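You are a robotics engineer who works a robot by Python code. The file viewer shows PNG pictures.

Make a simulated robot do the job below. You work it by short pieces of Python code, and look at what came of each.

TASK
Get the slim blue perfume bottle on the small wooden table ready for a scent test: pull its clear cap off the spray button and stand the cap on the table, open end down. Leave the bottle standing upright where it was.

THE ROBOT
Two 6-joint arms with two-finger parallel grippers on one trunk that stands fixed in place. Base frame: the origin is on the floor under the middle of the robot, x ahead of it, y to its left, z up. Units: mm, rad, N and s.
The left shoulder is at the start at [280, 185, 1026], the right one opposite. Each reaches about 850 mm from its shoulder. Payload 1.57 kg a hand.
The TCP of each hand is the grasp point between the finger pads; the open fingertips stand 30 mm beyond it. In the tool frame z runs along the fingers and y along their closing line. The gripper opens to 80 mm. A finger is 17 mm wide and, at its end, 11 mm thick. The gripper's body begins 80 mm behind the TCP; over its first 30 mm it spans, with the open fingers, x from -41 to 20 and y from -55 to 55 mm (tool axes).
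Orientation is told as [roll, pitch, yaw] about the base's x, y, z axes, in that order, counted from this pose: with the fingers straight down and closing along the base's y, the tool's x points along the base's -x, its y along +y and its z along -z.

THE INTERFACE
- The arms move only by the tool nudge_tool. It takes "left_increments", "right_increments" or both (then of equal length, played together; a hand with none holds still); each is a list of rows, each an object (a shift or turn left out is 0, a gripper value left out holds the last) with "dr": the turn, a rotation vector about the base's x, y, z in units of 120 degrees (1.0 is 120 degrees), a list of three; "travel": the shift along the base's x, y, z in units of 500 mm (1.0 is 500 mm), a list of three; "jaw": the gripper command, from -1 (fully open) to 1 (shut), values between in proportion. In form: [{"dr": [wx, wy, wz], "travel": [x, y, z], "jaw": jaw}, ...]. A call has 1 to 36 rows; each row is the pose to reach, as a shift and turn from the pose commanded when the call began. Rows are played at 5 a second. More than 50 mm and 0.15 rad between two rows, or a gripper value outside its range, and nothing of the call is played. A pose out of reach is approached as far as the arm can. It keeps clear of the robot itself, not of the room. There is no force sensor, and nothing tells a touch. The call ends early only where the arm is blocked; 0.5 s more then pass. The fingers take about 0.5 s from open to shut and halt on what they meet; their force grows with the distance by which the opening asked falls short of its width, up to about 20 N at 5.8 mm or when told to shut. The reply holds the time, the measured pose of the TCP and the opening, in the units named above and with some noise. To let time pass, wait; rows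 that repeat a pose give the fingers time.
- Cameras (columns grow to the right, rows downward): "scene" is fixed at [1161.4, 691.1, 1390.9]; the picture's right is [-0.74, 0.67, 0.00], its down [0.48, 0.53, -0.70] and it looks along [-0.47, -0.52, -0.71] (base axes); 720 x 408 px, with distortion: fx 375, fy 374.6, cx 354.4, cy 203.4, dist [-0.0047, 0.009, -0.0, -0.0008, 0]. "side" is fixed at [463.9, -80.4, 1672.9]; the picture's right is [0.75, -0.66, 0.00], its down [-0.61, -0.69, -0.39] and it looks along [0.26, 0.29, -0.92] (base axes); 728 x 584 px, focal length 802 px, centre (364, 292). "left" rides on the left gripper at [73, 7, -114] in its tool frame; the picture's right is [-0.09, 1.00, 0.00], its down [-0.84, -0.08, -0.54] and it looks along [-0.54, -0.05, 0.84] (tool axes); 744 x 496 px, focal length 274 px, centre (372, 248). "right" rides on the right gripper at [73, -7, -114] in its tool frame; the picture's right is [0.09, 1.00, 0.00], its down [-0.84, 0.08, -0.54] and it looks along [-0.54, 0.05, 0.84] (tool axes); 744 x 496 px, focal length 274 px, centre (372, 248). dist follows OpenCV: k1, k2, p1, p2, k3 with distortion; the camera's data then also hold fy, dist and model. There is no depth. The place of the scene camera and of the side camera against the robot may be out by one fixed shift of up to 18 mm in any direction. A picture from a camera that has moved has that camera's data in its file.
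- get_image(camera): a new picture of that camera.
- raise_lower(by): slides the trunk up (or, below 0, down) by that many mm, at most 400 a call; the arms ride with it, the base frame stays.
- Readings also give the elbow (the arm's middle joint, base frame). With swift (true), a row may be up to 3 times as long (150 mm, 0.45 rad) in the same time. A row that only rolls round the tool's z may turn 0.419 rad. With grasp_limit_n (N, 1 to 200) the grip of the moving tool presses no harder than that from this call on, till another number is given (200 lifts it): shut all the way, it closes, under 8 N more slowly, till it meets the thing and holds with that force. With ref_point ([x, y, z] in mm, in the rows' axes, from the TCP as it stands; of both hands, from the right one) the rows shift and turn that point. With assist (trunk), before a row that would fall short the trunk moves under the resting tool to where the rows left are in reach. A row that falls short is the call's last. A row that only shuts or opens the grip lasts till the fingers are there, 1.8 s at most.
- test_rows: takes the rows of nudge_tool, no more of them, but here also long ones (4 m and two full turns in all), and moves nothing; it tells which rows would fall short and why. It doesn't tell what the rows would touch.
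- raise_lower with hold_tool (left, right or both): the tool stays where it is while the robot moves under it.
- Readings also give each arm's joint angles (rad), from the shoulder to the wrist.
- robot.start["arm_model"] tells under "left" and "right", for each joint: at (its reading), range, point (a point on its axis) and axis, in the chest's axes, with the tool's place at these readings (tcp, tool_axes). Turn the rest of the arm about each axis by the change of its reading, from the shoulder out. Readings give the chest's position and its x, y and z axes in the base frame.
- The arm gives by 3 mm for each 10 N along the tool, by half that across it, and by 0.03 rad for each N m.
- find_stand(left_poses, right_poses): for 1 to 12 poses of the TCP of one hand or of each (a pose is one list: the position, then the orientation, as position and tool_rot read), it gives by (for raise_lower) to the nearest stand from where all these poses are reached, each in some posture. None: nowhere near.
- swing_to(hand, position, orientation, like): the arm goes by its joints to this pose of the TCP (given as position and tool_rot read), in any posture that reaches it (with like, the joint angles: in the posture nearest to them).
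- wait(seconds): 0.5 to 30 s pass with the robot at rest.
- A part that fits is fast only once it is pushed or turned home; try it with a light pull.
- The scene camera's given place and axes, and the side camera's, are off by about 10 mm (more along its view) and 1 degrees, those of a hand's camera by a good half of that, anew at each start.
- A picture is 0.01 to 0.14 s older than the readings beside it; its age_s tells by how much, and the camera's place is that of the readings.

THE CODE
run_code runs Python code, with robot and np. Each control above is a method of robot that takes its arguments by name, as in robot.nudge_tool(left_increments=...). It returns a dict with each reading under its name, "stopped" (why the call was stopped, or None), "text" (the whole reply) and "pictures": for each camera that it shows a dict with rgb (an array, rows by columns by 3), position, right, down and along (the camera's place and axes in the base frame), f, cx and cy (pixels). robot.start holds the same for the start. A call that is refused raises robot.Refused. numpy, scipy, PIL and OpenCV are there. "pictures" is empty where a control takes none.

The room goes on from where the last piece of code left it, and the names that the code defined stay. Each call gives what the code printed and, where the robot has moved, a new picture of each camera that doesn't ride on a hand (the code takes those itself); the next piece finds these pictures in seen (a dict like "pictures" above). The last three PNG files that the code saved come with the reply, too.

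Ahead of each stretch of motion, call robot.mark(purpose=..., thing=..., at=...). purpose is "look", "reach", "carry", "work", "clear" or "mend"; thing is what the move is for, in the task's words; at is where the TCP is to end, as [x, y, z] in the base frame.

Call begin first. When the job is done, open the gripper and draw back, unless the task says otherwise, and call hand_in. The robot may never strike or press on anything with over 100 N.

Request:
begin()

```text
The code runs in /workdir/runs/start0.
clock: 0.0
left_position: [553.2, 254.6, 1047.6]
left_tool_rot: [-0.001, 0.0, 0.0]
left_width: 79.9
left_joint angles: [0.251, -0.106, 0.0, 2.084, 0.0, 1.164, -0.251]
left_elbow: [281.0, 184.3, 1353.4]
right_position: [477.3, -199.7, 949.8]
right_tool_rot: [-0.001, 0.0, -0.002]
right_width: 80.0
right_joint angles: [0.072, -0.211, 0.0, 2.56, 0.0, 0.792, -0.073]
right_elbow: [246.1, -182.3, 1355.6]
trunk travel left (down, up): [-621.0, 369.0]
chest position: [280.4, 0.5, 1024.6]
chest axes: [[1.0, 0.0002, -0.0001], [-0.0002, 1.0, 0.0], [0.0001, 0.0, 1.0]]
at 0 s; pictures: scene, side
```

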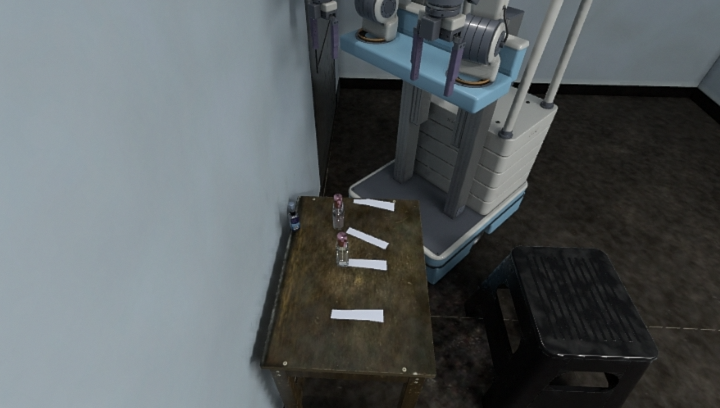

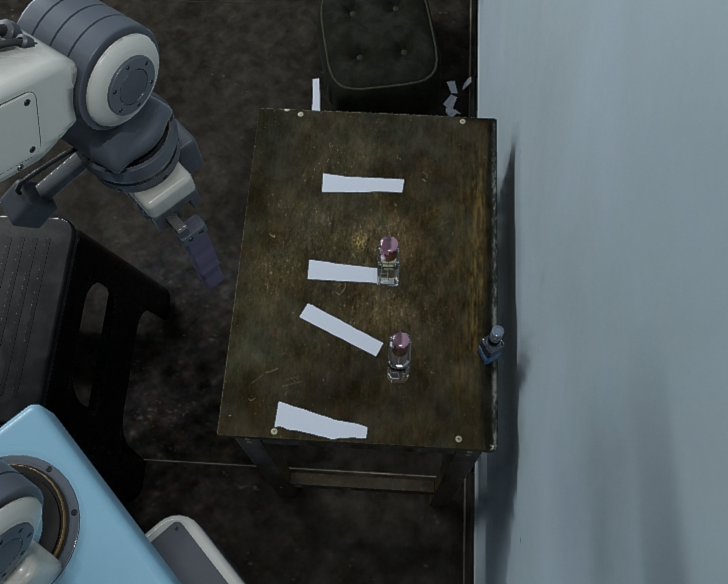

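```python
from PIL import Image
import cv2, json
print(robot.start.keys())
P=robot.start['pictures']
for k,v in P.items():
    print(k,{a:b for a,b in v.items() if a!='rgb'})
print(robot.start['arm_model'])
def crop(p,box,s,name):
    im=Image.fromarray(p['rgb'] if isinstance(p,dict) else p).crop(box)
    im=im.resize((int(im.width*s),int(im.height*s)),Image.BICUBIC); im.save(name)
crop(P['scene'],(255,170,375,290),8,'a.png')
crop(P['side'],(440,290,540,390),9,'b.png')
L=robot.get_image(camera='left'); R=robot.get_image(camera='right')
print(L.keys())
Lp=L['pictures']['left']; Rp=R['pictures']['right']
Image.fromarray(np.vstack([Lp['rgb'],Rp['rgb']])).save('c.png')
print({a:b for a,b in Lp.items() if a!='rgb'})
print({a:b for a,b in Rp.items() if a!='rgb'})
```

```text
dict_keys(['stopped', 'text', 'clock', 'left_position', 'left_tool_rot', 'left_width', 'left_joint angles', 'left_elbow', 'right_position', 'right_tool_rot', 'right_width', 'right_joint angles', 'right_elbow', 'trunk travel left (down, up)', 'chest position', 'chest axes', 'pictures', 'arm_model'])
scene {'position': array([1161.4,  691.1, 1390.9]), 'right': array([-0.7431,  0.6692,  0.    ]), 'down': array([ 0.4752,  0.5277, -0.7041]), 'along': array([-0.4712, -0.5232, -0.7101]), 'f': 375.0, 'cx': 354.4, 'cy': 203.4, 'fy': 374.6, 'dist': array([-0.0047,  0.009 , -0.    , -0.0008,  0.    ]), 'model': 'radial', 'age_s': 0.028}
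right {'position': array([ 404.9, -205.5, 1063.4]), 'right': array([-9.410e-02,  9.956e-01, -8.000e-04]), 'down': array([0.8373, 0.0796, 0.541 ]), 'along': array([ 0.5385,  0.0503, -0.8411]), 'f': 273.5, 'cx': 372.0, 'cy': 248.0, 'age_s': 0.039}
left {'position': array([ 479.5,  261.1, 1162.7]), 'right': array([ 9.200e-02,  9.958e-01, -4.000e-04]), 'down': array([ 0.8363, -0.0771,  0.5428]), 'along': array([ 0.5404, -0.0503, -0.8398]), 'f': 273.5, 'cx': 372.0, 'cy': 248.0, 'age_s': 0.045}
side {'position': array([ 463.9,  -80.4, 1672.9]), 'right': array([ 0.7487, -0.6629,  0.    ]), 'down': array([-0.6111, -0.6902, -0.3874]), 'along': array([ 0.2568,  0.29  , -0.9219]), 'f': 802.3, 'cx': 364.0, 'cy': 292.0, 'age_s': 0.032}
{'left': {'at': [0.25168, -0.10699, 0.0, 2.08392, -0.00017, 1.16431, -0.2515], 'range': [[-1.95477, 1.95477], [-0.31416, 2.70526], [0.0, 0.0], [0.03491, 2.56563], [-2.86234, 2.86234], [-2.00713, 2.00713], [-3.00197, 3.00197]], 'point': [[-0.1, 185.0, -99.9], [-0.1, 185.0, 0.1], [-10.3, 182.4, 98.1], [0.1, 185.0, 330.6], [96.7, 209.9, 326.4], [272.9, 255.2, 248.1], [273.0, 255.2, 178.1]], 'axis': [[-0.0001, 0.0, 1.0], [-0.2491, 0.9685, 0.0], [0.0, 0.0, 0.0], [-0.2491, 0.9685, 0.0], [-0.8897, -0.2288, 0.395], [-0.2491, 0.9685, 0.0001], [-0.0003, -0.0002, 1.0]], 'slides': [False, False, False, False, False, False, False], 'tcp': [273.0, 255.3, 23.1], 'tool_axes': [[-1.0, -0.0002, -0.0003], [-0.0002, 1.0, 0.0002], [0.0003, 0.0002, -1.0]]}, 'right': {'at': [0.07226, -0.21153, 0.0, 2.56005, -0.00017, 0.79325, -0.07243], 'range': [[-1.95477, 1.95477], [-0.31416, 2.70526], [0.0, 0.0], [0.03491, 2.56563], [-2.86234, 2.86234], [-2.00713, 2.00713], [-3.00197, 3.00197]], 'point': [[-0.1, -185.0, -99.9], [-0.1, -185.0, 0.1], [-20.7, -183.5, 96.5], [-34.3, -182.5, 328.8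], [56.8, -189.1, 288.7], [197.6, -199.3, 149.7], [197.6, -199.3, 79.7]], 'axis': [[0.0001, 0.0, -1.0], [0.0721, 0.9974, 0.0], [0.0, 0.0, 0.0], [0.0721, 0.9974, 0.0], [0.7107, -0.0514, -0.7016], [0.0721, 0.9974, -0.0001], [0.0, -0.0001, -1.0]], 'slides': [False, False, False, False, False, False, False], 'tcp': [197.6, -199.3, -75.3], 'tool_axes': [[-1.0, -0.0003, 0.0], [-0.0003, 1.0, -0.0001], [0.0, -0.0001, -1.0]]}}
dict_keys(['stopped', 'text', 'taken', 'pictures'])
{'position': array([ 479.5,  261.1, 1162.7]), 'right': array([ 9.200e-02,  9.958e-01, -4.000e-04]), 'down': array([ 0.8363, -0.0771,  0.5428]), 'along': array([ 0.5404, -0.0503, -0.8398]), 'f': 273.5, 'cx': 372.0, 'cy': 248.0, 'age_s': 0.045}
{'position': array([ 404.9, -205.5, 1063.4]), 'right': array([-9.410e-02,  9.956e-01, -8.000e-04]), 'down': array([0.8373, 0.0796, 0.541 ]), 'along': array([ 0.5385,  0.0503, -0.8411]), 'f': 273.5, 'cx': 372.0, 'cy': 248.0, 'age_s': 0.039}
at 0 s; pictures: a.png, b.png, c.png
```

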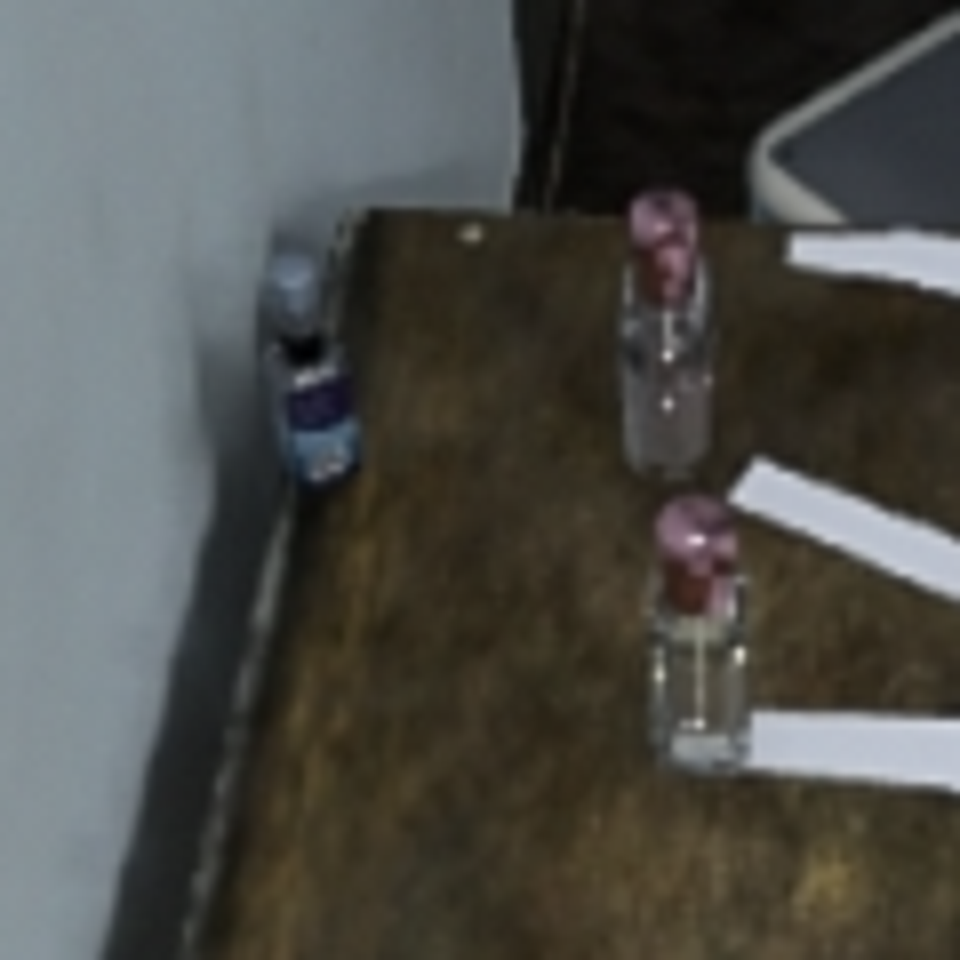

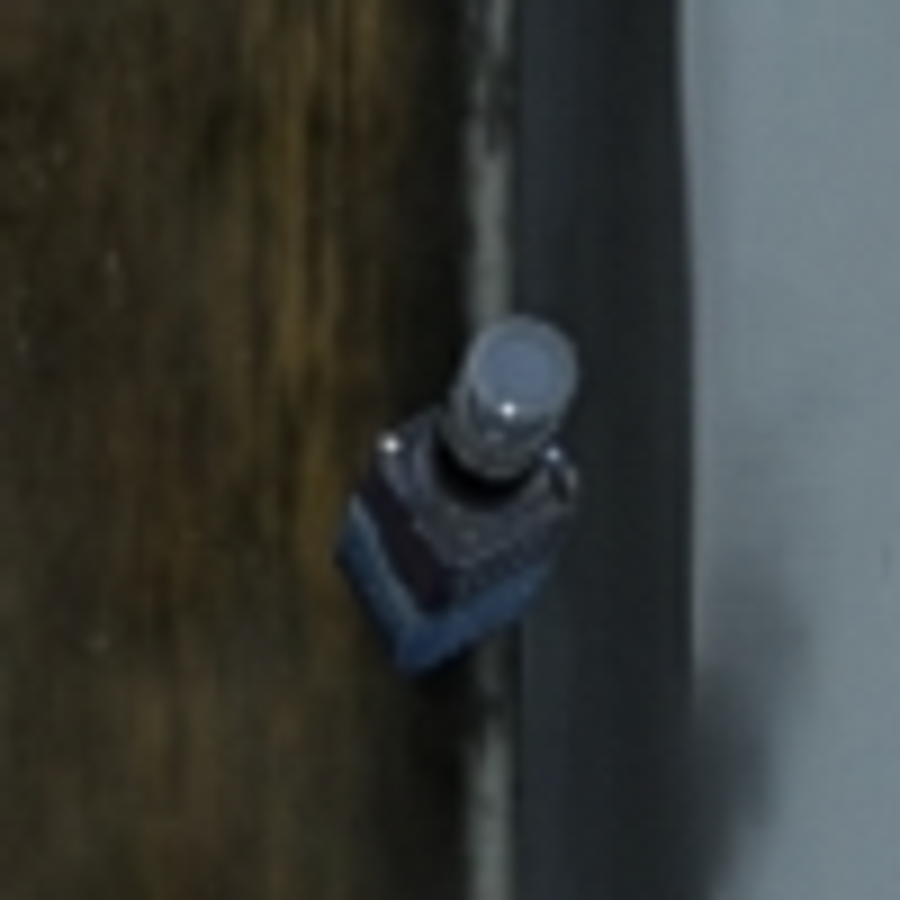

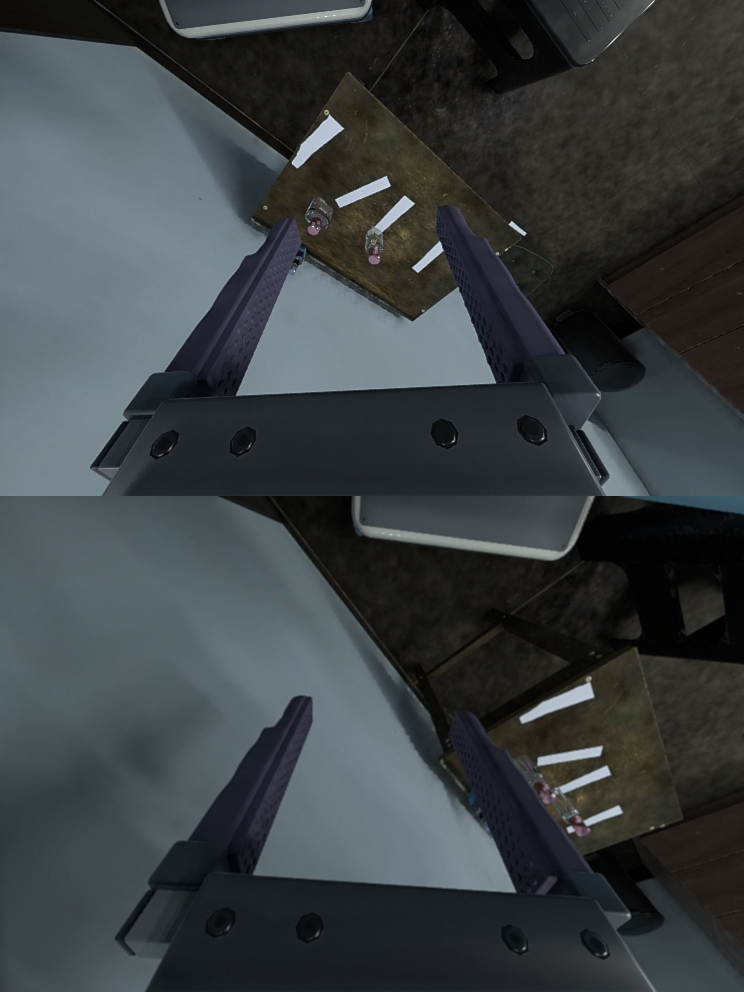

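```python
P=dict(P); 
def ray(p,u,v):
    x=(u-p['cx'])/p['f']; y=(v-p['cy'])/p.get('fy',p['f'])
    if 'dist' in p:
        K=np.array([[p['f'],0,p['cx']],[0,p['fy'],p['cy']],[0,0,1.]])
        x,y=cv2.undistortPoints(np.array([[[u,v]]],float),K,np.array(p['dist'],float))[0,0]
    d=x*np.array(p['right'])+y*np.array(p['down'])+np.array(p['along'])
    return np.array(p['position'],float),d/np.linalg.norm(d)
def proj(p,X):
    d=np.array(X,float)-p['position']
    c=np.array([d@p['right'],d@p['down'],d@p['along']])
    x,y=c[0]/c[2],c[1]/c[2]
    if 'dist' in p:
        k1,k2,p1,p2,k3=p['dist']; r2=x*x+y*y
        s=1+k1*r2+k2*r2*r2+k3*r2**3
        x,y=x*s+2*p1*x*y+p2*(r2+2*x*x), y*s+p1*(r2+2*y*y)+2*p2*x*y
    return np.array([p['cx']+p['f']*x,p['cy']+p.get('fy',p['f'])*y])
def tri(obs):
    A=np.zeros((3,3));b=np.zeros(3)
    for p,u,v in obs:
        o,d=ray(p,u,v); M=np.eye(3)-np.outer(d,d); A+=M;b+=M@o
    X=np.linalg.solve(A,b)
    return X,[np.round(proj(p,X)-[u,v],1).tolist() for p,u,v in obs]
def onz(p,u,v,z):
    o,d=ray(p,u,v); return o+d*(z-o[2])/d[2]
def gridcrop(p,box,s,name,step=10,gain=1.0):
    from PIL import ImageDraw
    a=p['rgb'] if isinstance(p,dict) else p
    if gain!=1.0: a=(255*(a/255.)**(1/gain)).astype(np.uint8)
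    im=Image.fromarray(a).crop(box)
    im=im.resize((int(im.width*s),int(im.height*s)),Image.BICUBIC)
    d=ImageDraw.Draw(im)
    for u in range((box[0]//step+1)*step,box[2],step):
        x=(u-box[0]+.5)*s; d.line([x,0,x,8],fill='yellow'); d.text((x+2,8),str(u),fill='yellow')
    for v in range((box[1]//step+1)*step,box[3],step):
        y=(v-box[1]+.5)*s; d.line([0,y,8,y],fill='yellow'); d.text((10,y-5),str(v),fill='yellow')
    if name: im.save(name)
    return im
gridcrop(P['scene'],(250,180,450,400),5,'a.png',gain=1.5)
gridcrop(P['side'],(205,90,525,470),3,'b.png',20,gain=1.5)
gridcrop(Lp,(240,60,540,330),4,'c.png',20,gain=1.5)
```

```text
at 0 s; pictures: a.png, b.png, c.png
```

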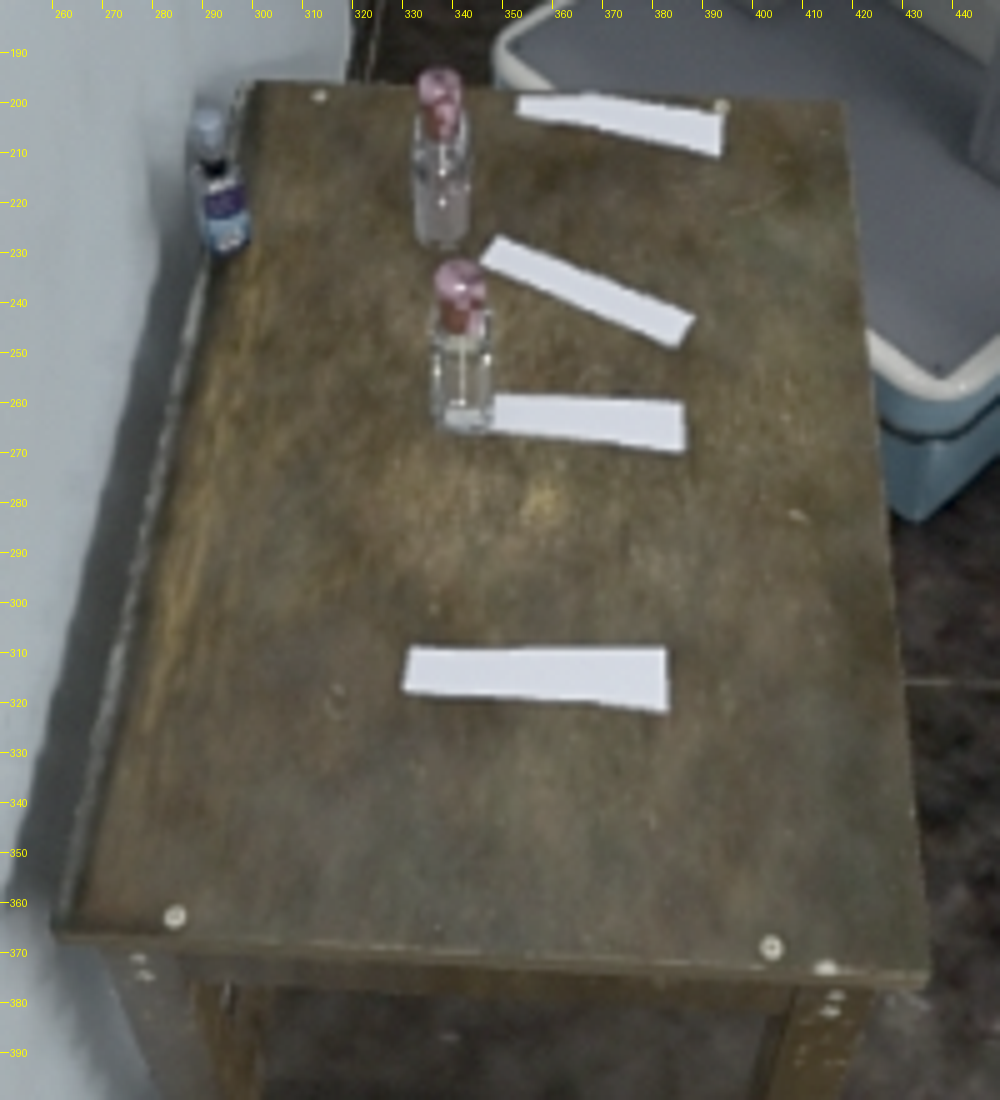

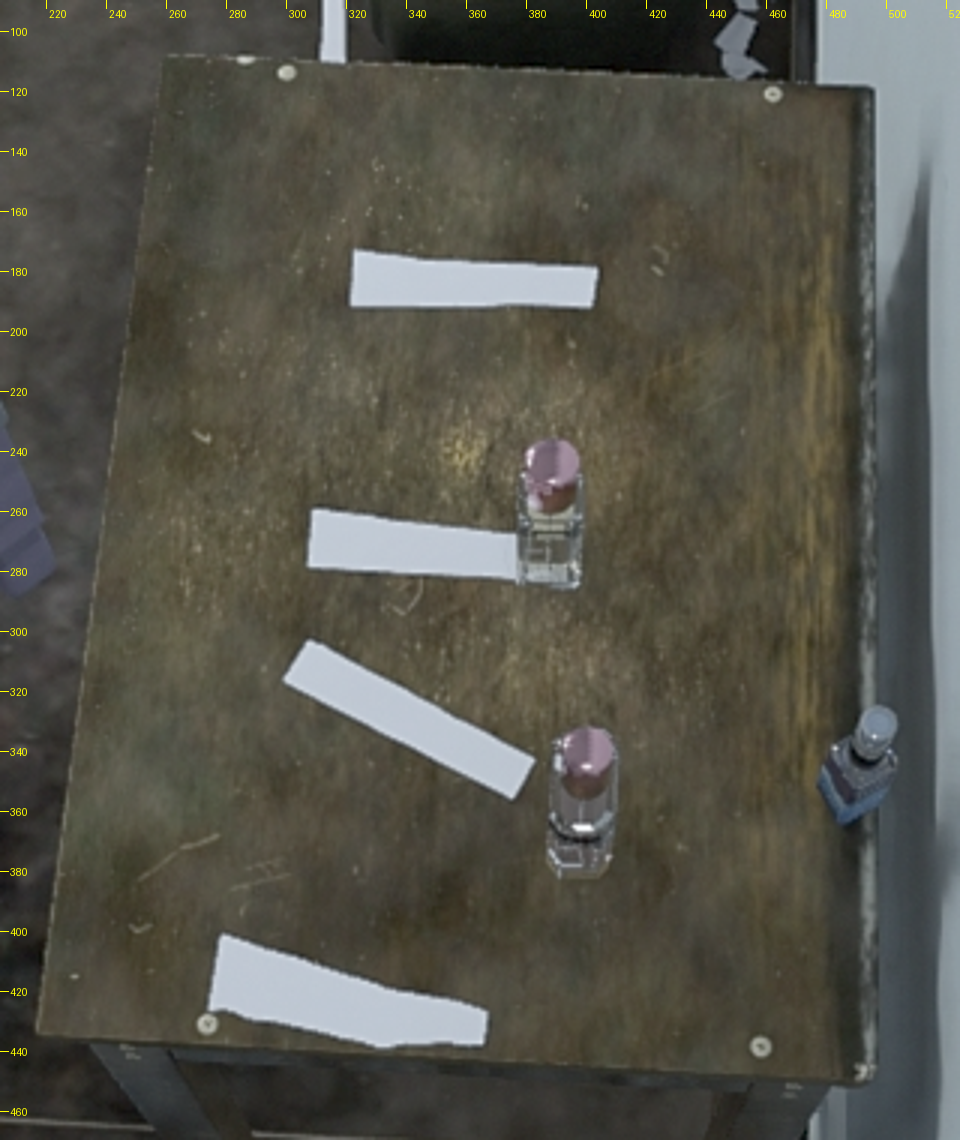

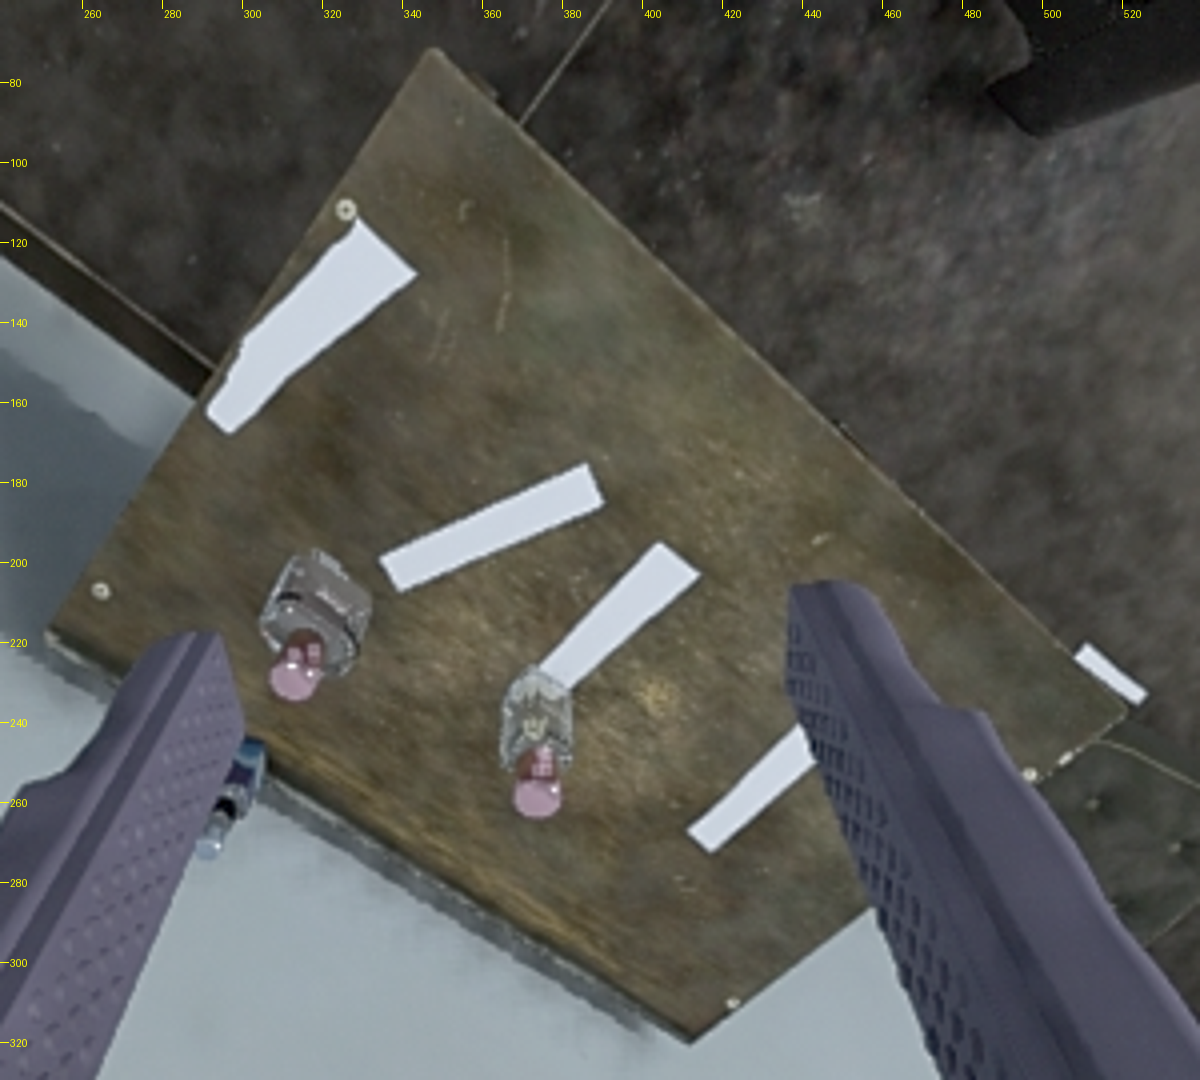

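```python
gridcrop(Rp,(420,130,700,380),4,'a.png',20,gain=1.6)
gridcrop(P['scene'],(275,190,315,240),20,'b.png',5,gain=1.4)
gridcrop(P['side'],(465,315,520,375),16,'c.png',5,gain=1.6)
```

```text
at 0 s; pictures: a.png, b.png, c.png
```

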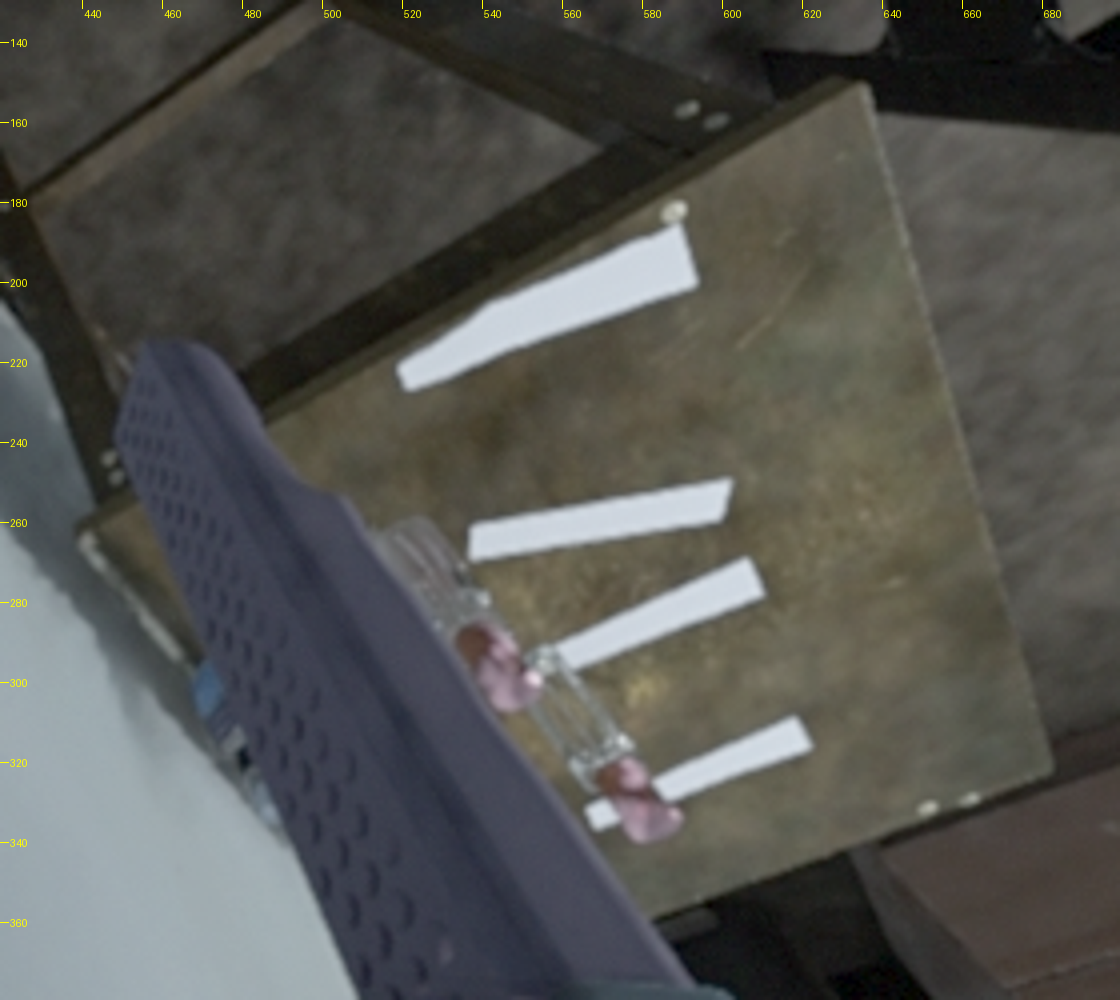

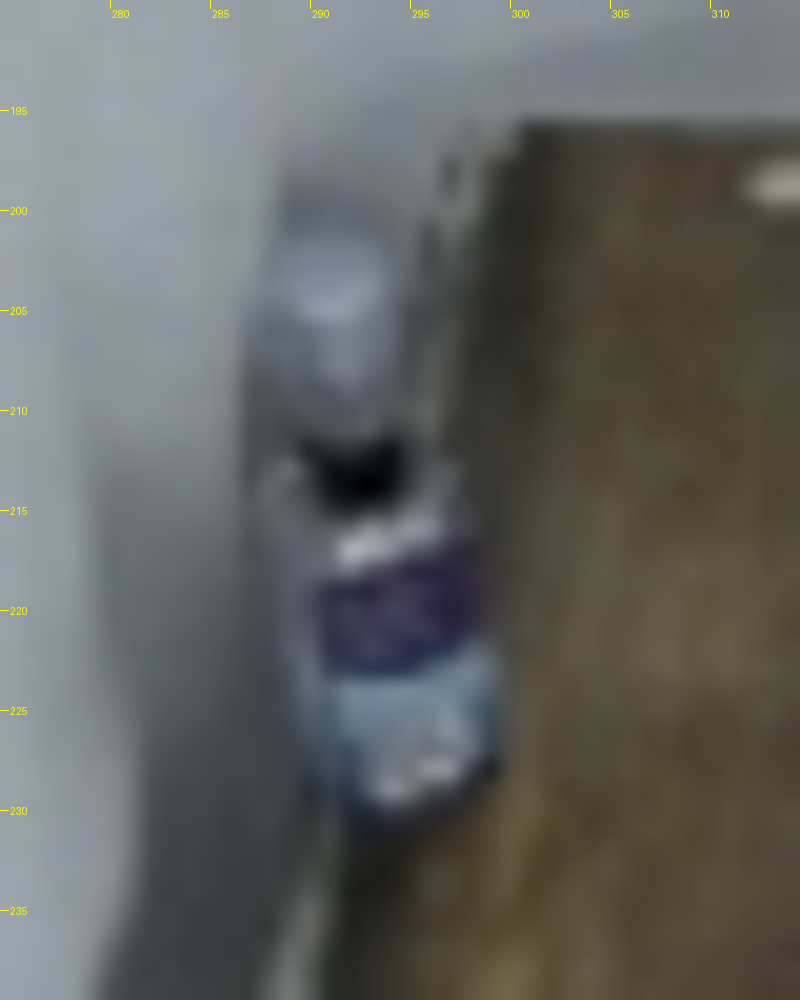

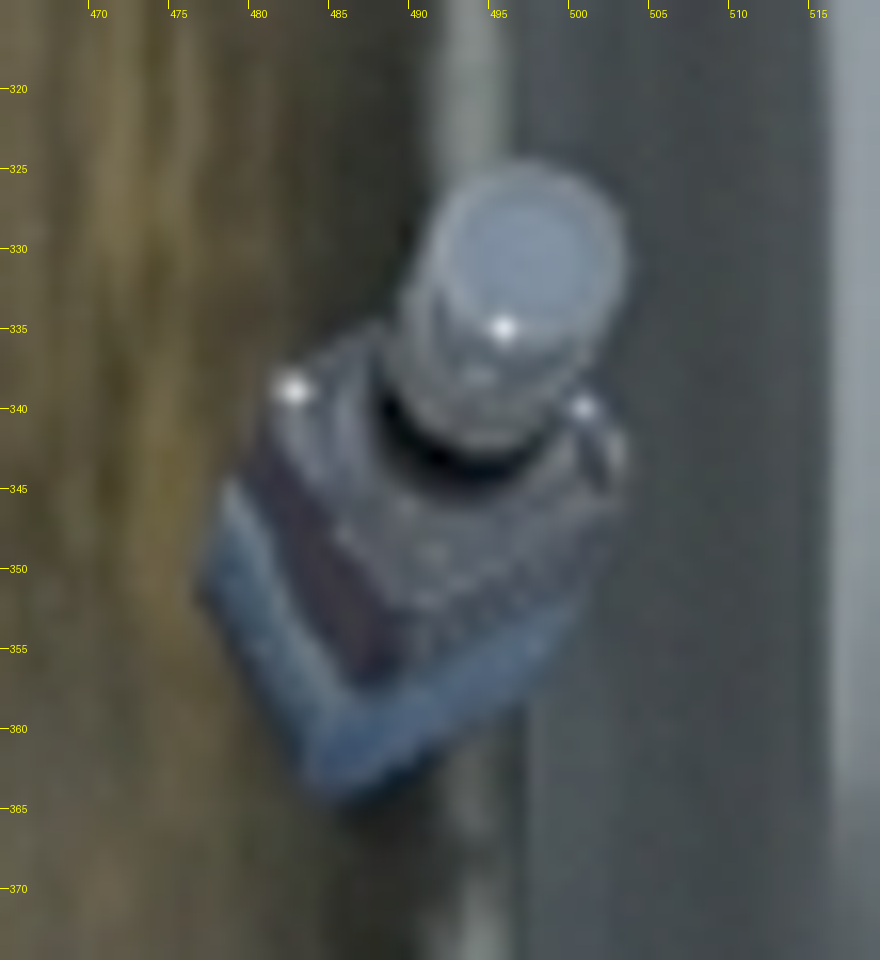

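```python
from scipy.optimize import least_squares
from scipy.spatial.transform import Rotation as Ro
def cv_(box,s): return lambda x,y:(box[0]+x/s-.5,box[1]+y/s-.5)
sc=cv_((250,180),5); sd=cv_((205,90),3); lf=cv_((240,60),4); rt=cv_((420,130),4)
F={
'S1':dict(scene=sc(320,96),side=sd(761,1047),L0=lf(101,591)),
'S2':dict(scene=sc(722,105),side=sd(207,1024),L0=lf(346,209),R0=rt(674,211)),
'S3':dict(scene=sc(175,916),side=sd(773,94),L0=lf(733,1003)),
'S4':dict(scene=sc(771,948),side=sd(287,73),L0=lf(1030,775),R0=rt(928,808)),
'C1':dict(scene=sc(845,102),side=sd(36,1032),L0=lf(434,47),R0=rt(866,84)),
'C2':dict(scene=sc(930,973),side=sd(163,57),L0=lf(1127,712),R0=rt(1054,770)),
'C3':dict(scene=sc(52,930),side=sd(874,88),L0=lf(692,1045)),
'C4':dict(side=sd(877,1080),L0=lf(45,635),R0=rt(76,535)),
'd1':dict(scene=sc(498,235),side=sd(514,800),L0=lf(379,560),R0=rt(470,523)),
'd2':dict(scene=sc(480,260),side=sd(535,762),L0=lf(399,592),R0=rt(469,561)),
'd3':dict(scene=sc(695,318),side=sd(283,680),L0=lf(587,463),R0=rt(733,478)),
'd4':dict(scene=sc(677,347),side=sd(309,640),L0=lf(604,503),R0=rt(723,520)),
'e1':dict(scene=sc(410,647),side=sd(593,307),L0=lf(687,831),R0=rt(584,806)),
'e2':dict(scene=sc(403,690),side=sd(598,267),L0=lf(711,853),R0=rt(595,832)),
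'e3':dict(scene=sc(667,648),side=sd(350,306),R0=rt(797,714)),
'e4':dict(scene=sc(668,712),side=sd(354,249),R0=rt(814,748)),
'f3':dict(scene=sc(683,403),side=sd(308,567),L0=lf(659,542),R0=rt(750,557)),
'f4':dict(scene=sc(686,451),side=sd(313,508),L0=lf(700,575),R0=rt(767,595)),
'g1':dict(scene=sc(517,97),side=sd(486,1044),L0=lf(205,411),R0=rt(396,368)),
'g2':dict(scene=sc(517,114),side=sd(488,1012),L0=lf(229,434),R0=rt(407,392)),
'g4':dict(scene=sc(720,157),side=sd(221,934),L0=lf(417,273),R0=rt(699,285)),
'pink1':dict(scene=sc(439,83),side=sd(589,748),L0=lf(294,680)),
'pink2':dict(scene=sc(460,278),side=sd(552,460),L0=lf(537,797)),
'cap':dict(scene=(290.9,202.5),side=(497.3,330.3),L0=lf(208,850)),
}
flat=[k for k in F if k not in('pink1','pink2','cap')]
cams={'scene':P['scene'],'side':P['side'],'L0':Lp,'R0':Rp}
def adj(p,d):
    q=dict(p); R=Ro.from_rotvec(d[3:6]).as_matrix()
    q['position']=np.array(p['position'])+d[:3]
    for k in('right','down','along'): q[k]=R@np.array(p[k])
    return q
names=list(F); cn=list(cams)
X0=np.array([tri([(cams[c],*uv) for c,uv in F[n].items()])[0] for n in names])
def res(x):
    D=x[:24].reshape(4,6); zt=x[24]; X=x[25:].reshape(-1,3); r=[]
    cc={c:adj(cams[c],D[i]) for i,c in enumerate(cn)}
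    for n,Xi in zip(names,X):
        for c,uv in F[n].items(): r+=list((proj(cc[c],Xi)-uv)/0.5)
        if n in flat: r.append((Xi[2]-zt)/0.7)
    for i,c in enumerate(cn):
        sp,sr=(10,.012) if i<2 else (3.5,.007)
        r+=list(D[i,:3]/sp)+list(D[i,3:]/sr)
    return np.array(r)
s=least_squares(res,np.r_[np.zeros(24),X0[0,2],X0.ravel()],loss='soft_l1',x_scale='jac')
D=s.x[:24].reshape(4,6); print(np.round(D,4)); print('zt',s.x[24], 'rms',np.sqrt(np.mean(s.fun**2)))
XX=dict(zip(names,s.x[25:].reshape(-1,3)))
for n,a in zip(names,X0): print(n,np.round(XX[n],1),np.round(a,1))
cc={c:adj(cams[c],D[i]) for i,c in enumerate(cn)}
```

```text
[[-1.82070e+00 -6.11500e+00  1.54327e+01  2.00000e-03  1.00000e-04
  -4.70000e-03]
 [ 6.50600e+00 -6.25120e+00 -2.12238e+01  1.30000e-03  9.50000e-03
  -4.50000e-03]
 [ 9.99000e-02  2.56840e+00  6.23600e-01 -2.20000e-03  3.40000e-03
  -7.00000e-04]
 [-5.55000e-01 -8.02100e-01 -5.40200e-01 -8.20000e-03 -1.57000e-02
   6.70000e-03]]
zt 607.66217908134 rms 0.5922251044498669
S1 [705.8   3.9 607.8] [713.1   7.9 602.2]
S2 [531.8 173.  607.8] [534.8 178.7 602.7]
S3 [1054.9  352.7  607.9] [1062.1  361.1  611.6]
S4 [878.  530.7 607.5] [884.3 539.7 605.3]
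C1 [473.9 220.9 607.5] [476.4 226.9 602.9]
C2 [837.  581.4 607.5] [842.9 590.1 606.2]
C3 [1096.3  321.7  607.4] [1103.7  330.8  610.2]
C4 [732.1 -39.1 607.1] [735.7 -35.8 600.1]
d1 [701.1 159.4 607.6] [706.2 165.5 601. ]
d2 [720.9 166.9 607.9] [726.6 173.2 602.6]
d3 [660.1 274.9 607.4] [664.7 282.3 601.5]
d4 [682.3 282.3 607.8] [687.3 289.8 602.8]
e1 [901.3 322.8 607.4] [908.6 330.7 602.2]
e2 [918.8 337.8 608.2] [926.  345.6 605. ]
e3 [812.3 404.2 607.5] [819.2 416.4 603.2]
e4 [835.  427.7 607.9] [842.2 439.7 605.4]
f3 [705.8 310.7 607.6] [711.  318.3 602.5]
f4 [727.3 332.6 608. ] [732.6 340.4 603.8]
g1 [617.   85.  607.7] [621.1  90.1 600.5]
g2 [627.7  94.9 607.8] [632.1 100.3 601.3]
g4 [562.2 200.9 607.7] [565.9 207.3 602. ]
pink1 [714.9 130.2 716. ] [721.8 135.9 710.8]
pink2 [792.9 237.6 714.1] [800.7 244.8 710.5]
cap [814.9  60.3 706.9] [823.1  66.  702.7]
at 0 s; pictures: none, as the robot has not moved
```

```python
a=gridcrop(P['side'],(450,0,510,130),7,None,10,gain=1.8); b=gridcrop(P['side'],(450,450,510,584),7,None,10,gain=1.8)
im=Image.new('RGB',(860,940)); im.paste(a,(0,0)); im.paste(b,(440,0)); im.save('a.png')
a=gridcrop(Lp,(90,0,310,180),4,None,20,gain=2); b=gridcrop(Rp,(220,0,460,240),3,None,20,gain=2)
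im=Image.new('RGB',(1620,720)); im.paste(a,(0,0)); im.paste(b,(900,0)); im.save('b.png')
gridcrop(P['scene'],(280,0,560,220),5,'c.png',20,gain=1.6)
```

```text
at 0 s; pictures: a.png, b.png, c.png
```

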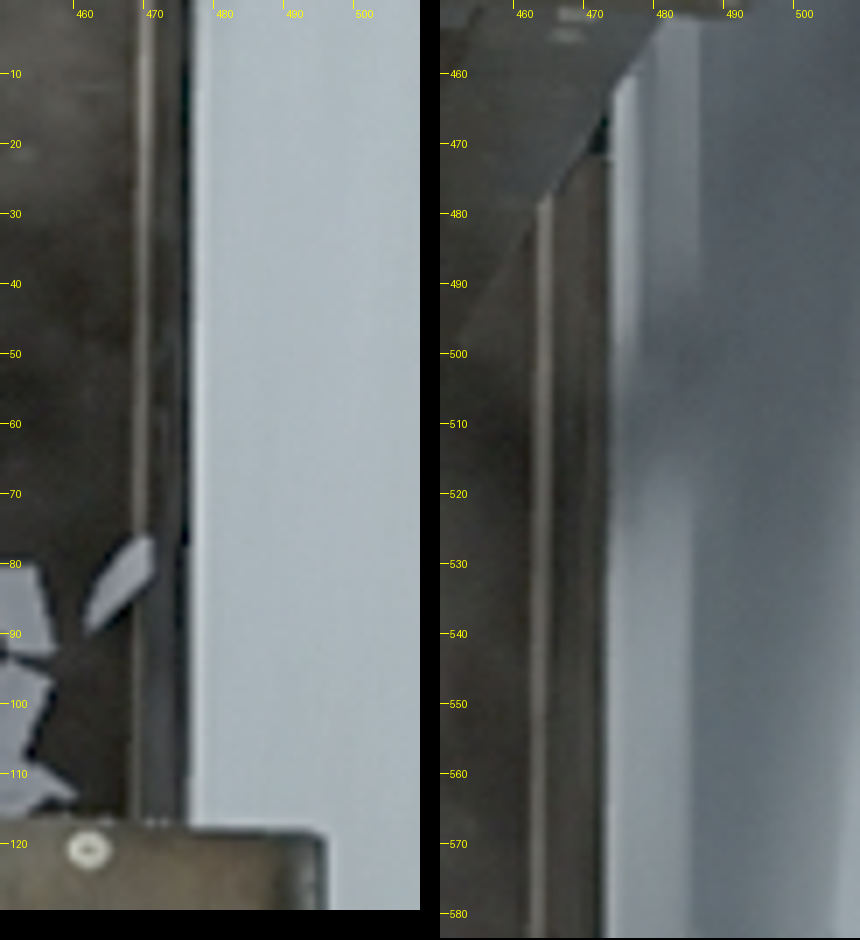

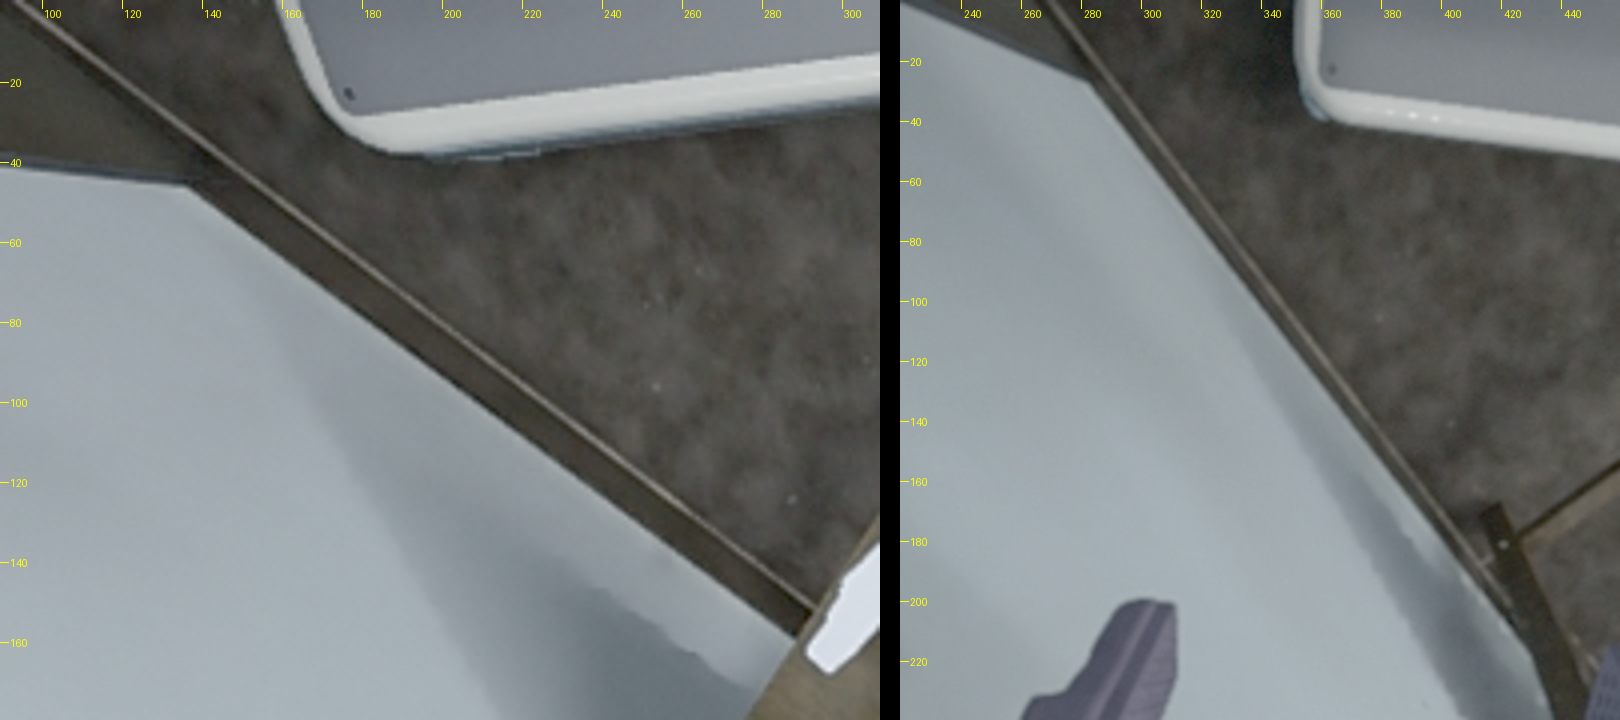

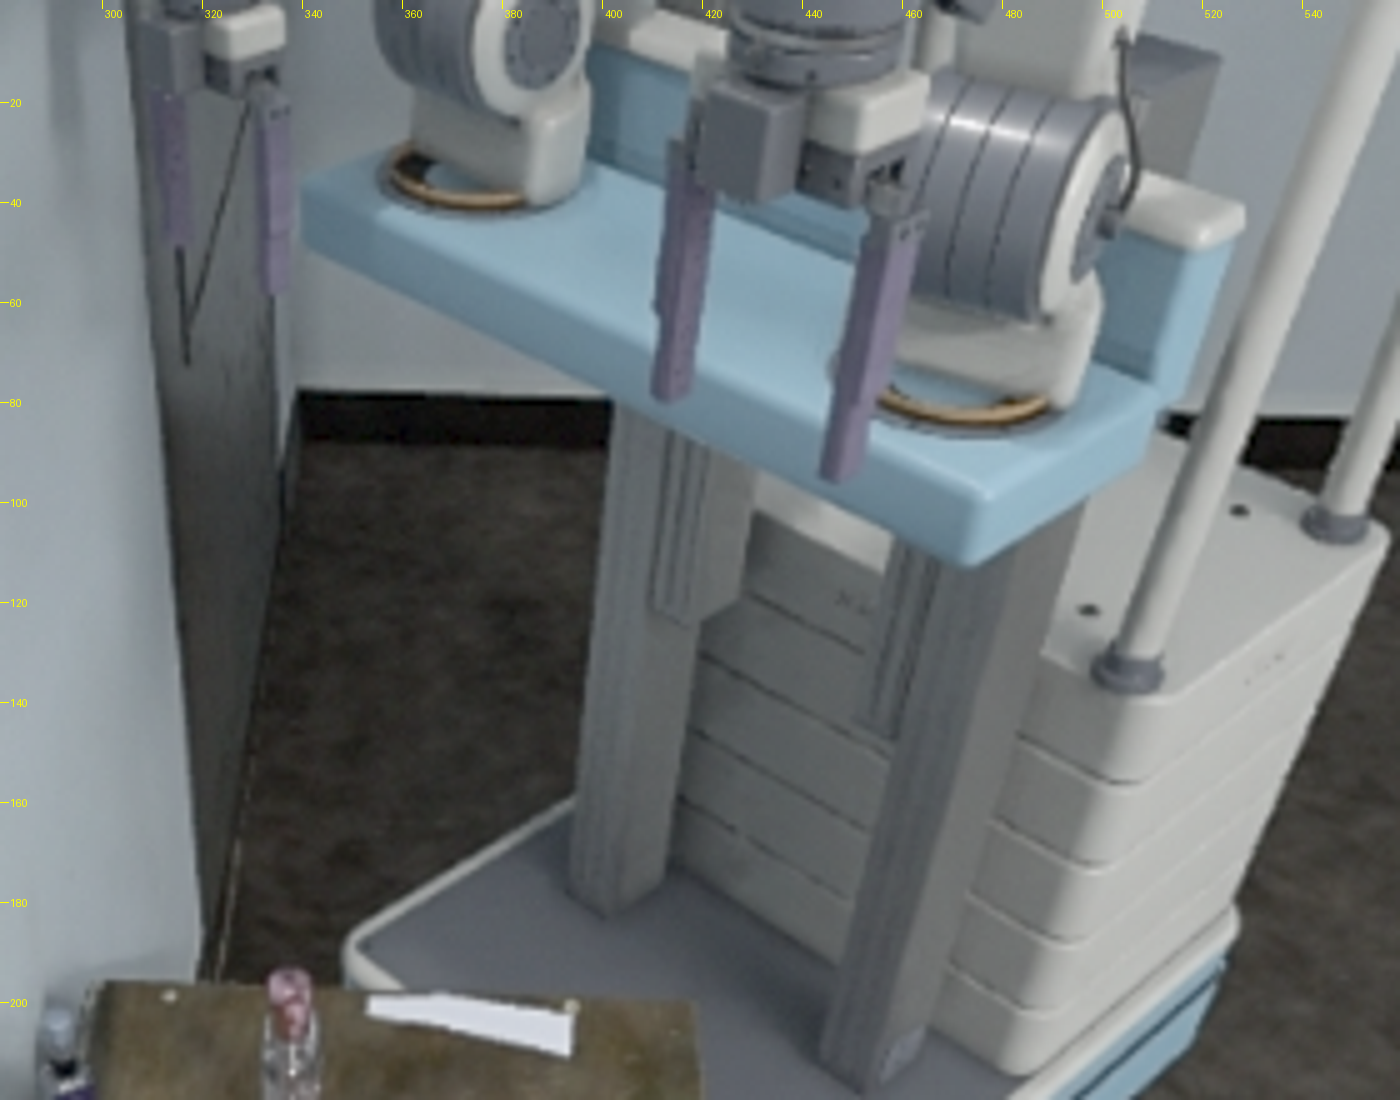

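```python
lf2=cv_((90,0),4); rt2=cv_((220,0),3); sc2=cv_((280,0),5)
# corner: door edge / skirting top
W,e=tri([(cc['L0'],*lf2(188,186)),(cc['R0'],*rt2(1088-900,84))]); print(W,e)
B0=XX['cap'].copy()
U=XX['C3']-XX['C4']; U[2]=0; U/=np.linalg.norm(U); N=np.array([-U[1],U[0],0]); print(U,N)
def un(X): d=X-B0; return np.round([d@U,d@N,X[2]],1)
print('corner',un(W), 'table',un(XX['C4']),un(XX['C3']))
for z in (80,100,120,140):
    print(z,[un(onz(cc[c],*uv,z))[:2].tolist() for c,uv in [('L0',lf2(188,186)),('L0',lf2(797,638)),('R0',rt2(188,84)),('R0',rt2(632,650)),('side',(476.8,5)),('side',(476,110)),('side',(473.6,480)),('side',(473,580))]])
print('floor line',[un(onz(cc[c],*uv,0))[:2].tolist() for c,uv in [('L0',lf2(18,0)),('L0',lf2(812,610)),('R0',rt2(150,0)),('R0',rt2(605,600)),('side',(470,5)),('side',(468.5,110)),('side',(464.3,480)),('side',(463.3,580))]])
# door's vertical edge in the scene camera
for uv in [sc2(128,0),sc2(160,450),sc2(202,930)]:
    o,d=ray(cc['scene'],*uv); t=((W-o)@U)/(d@U); print(un(o+t*d))
# bottle corners
for uv in [(485.3,364.8),(476.8,351.5)]: print('base',onz(cc['side'],*uv,607.6))
for uv in [(292,231.5),(299.5,228)]: print('base sc',onz(cc['scene'],*uv,607.6))
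for z in (600,610,620,630,640,650,660,670,680,690,700,707): print(z,proj(cc['scene'],[*B0[:2],z]).round(1),proj(cc['side'],[*B0[:2],z]).round(1))
for uv in [(481,339.5),(490,353),(504,344),(495,331)]: print('top',onz(cc['side'],*uv,665))
```

```text
[ 340.65328488 -473.52570831   94.0482185 ] [[0.0, 0.1], [0.0, -0.2]]
[0.71043646 0.70376135 0.        ] [-0.70376135  0.71043646  0.        ]
corner [-712.6  -45.5   94. ] table [-128.8  -12.4  607.1] [383.9 -12.4 607.4]
80 [[-720.9, -50.8], [-164.0, -47.4], [-715.7, -47.9], [48.1, -41.1], [1086.9, -42.8], [774.8, -43.2], [-79.5, -45.1], [-261.7, -45.6]]
100 [[-709.4, -42.8], [-162.7, -39.5], [-710.9, -44.9], [37.4, -38.2], [1068.7, -40.5], [760.5, -40.9], [-82.9, -42.7], [-262.8, -43.2]]
120 [[-697.8, -34.9], [-161.5, -31.6], [-706.1, -41.9], [26.6, -35.4], [1050.4, -38.2], [746.3, -38.6], [-86.4, -40.4], [-263.9, -40.9]]
140 [[-686.3, -26.9], [-160.2, -23.7], [-701.3, -38.9], [15.9, -32.5], [1032.2, -35.9], [732.0, -36.3], [-89.8, -38.1], [-265.0, -38.6]]
floor line [[-905.8, -42.3], [-171.9, -44.3], [-800.6, -39.6], [1.8, -40.2], [1159.0, -34.3], [831.0, -34.0], [-67.0, -35.6], [-258.5, -36.2]]
[-712.6  -41.   982.3]
[-712.6  -46.2  644.5]
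[-712.6  -46.   111.8]
base [803.21976512  51.47988783 607.6       ]
base [808.02742296  72.61078345 607.6       ]
base sc [830.452957    66.17498499 607.6       ]
base sc [807.28288644  69.77592521 607.6       ]
600 [295.6 229.2] [486.  356.5]
610 [295.2 226.9] [487.  354.2]
620 [294.8 224.6] [488.  351.9]
630 [294.4 222.2] [489.  349.6]
640 [294.  219.7] [490.  347.2]
650 [293.6 217.3] [491.1 344.7]
660 [293.2 214.8] [492.1 342.3]
670 [292.8 212.3] [493.2 339.8]
680 [292.3 209.7] [494.3 337.2]
690 [291.9 207.1] [495.4 334.6]
700 [291.5 204.5] [496.6 331.9]
707 [291.1 202.6] [497.4 330. ]
top [805.06250485  71.82238549 665.        ]
top [800.67366723  51.05981599 665.        ]
top [822.8266822   47.59062117 665.        ]
top [826.89532203  67.93383017 665.        ]
at 0 s; pictures: none, as the robot has not moved
```

```python
from PIL import ImageDraw
def Rtool(rpy): return Ro.from_euler('xyz',rpy).as_matrix()@np.diag([-1.,1,-1])
def boxpts(lo,hi): return np.array([[x,y,z] for x in(lo[0],hi[0]) for y in(lo[1],hi[1]) for z in(lo[2],hi[2])],float)
E=[(0,1),(0,2),(0,4),(1,3),(1,5),(2,3),(2,6),(3,7),(4,5),(4,6),(5,7),(6,7)]
def overlay(p,cam,box,s,boxes,T,R,gain=1.3):
    im=gridcrop(p,box,s,None,20,gain); d=ImageDraw.Draw(im)
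    for (lo,hi),col in zip(boxes,['red','lime','cyan','yellow','magenta','orange','white','blue']*3):
        uv=np.array([proj(cam,T+R@q) for q in boxpts(lo,hi)]); uv=(uv-box[:2]+.5)*s
        for a,b in E: d.line([*uv[a],*uv[b]],fill=col)
    return im
TL=np.array(robot.start['left_position']); RL=Rtool(robot.start['left_tool_rot'])
bx=[((-8.5,40,-80),(8.5,51,30)),((-8.5,-51,-80),(8.5,-40,30)),((-20,-45,-125),(20,45,-80)),((-41,-18,-120),(-20,18,-80)),((55,-14,-140),(97,28,-105))]
overlay(P['side'],cc['side'],(0,0,250,300),4,bx,TL,RL).save('a.png')
overlay(P['scene'],cc['scene'],(390,0,500,110),9,bx,TL,RL).save('b.png')
gridcrop(P['side'],(0,0,250,300),4,'c.png',20,1.3)
```

```text
at 0 s; pictures: a.png, b.png, c.png
```

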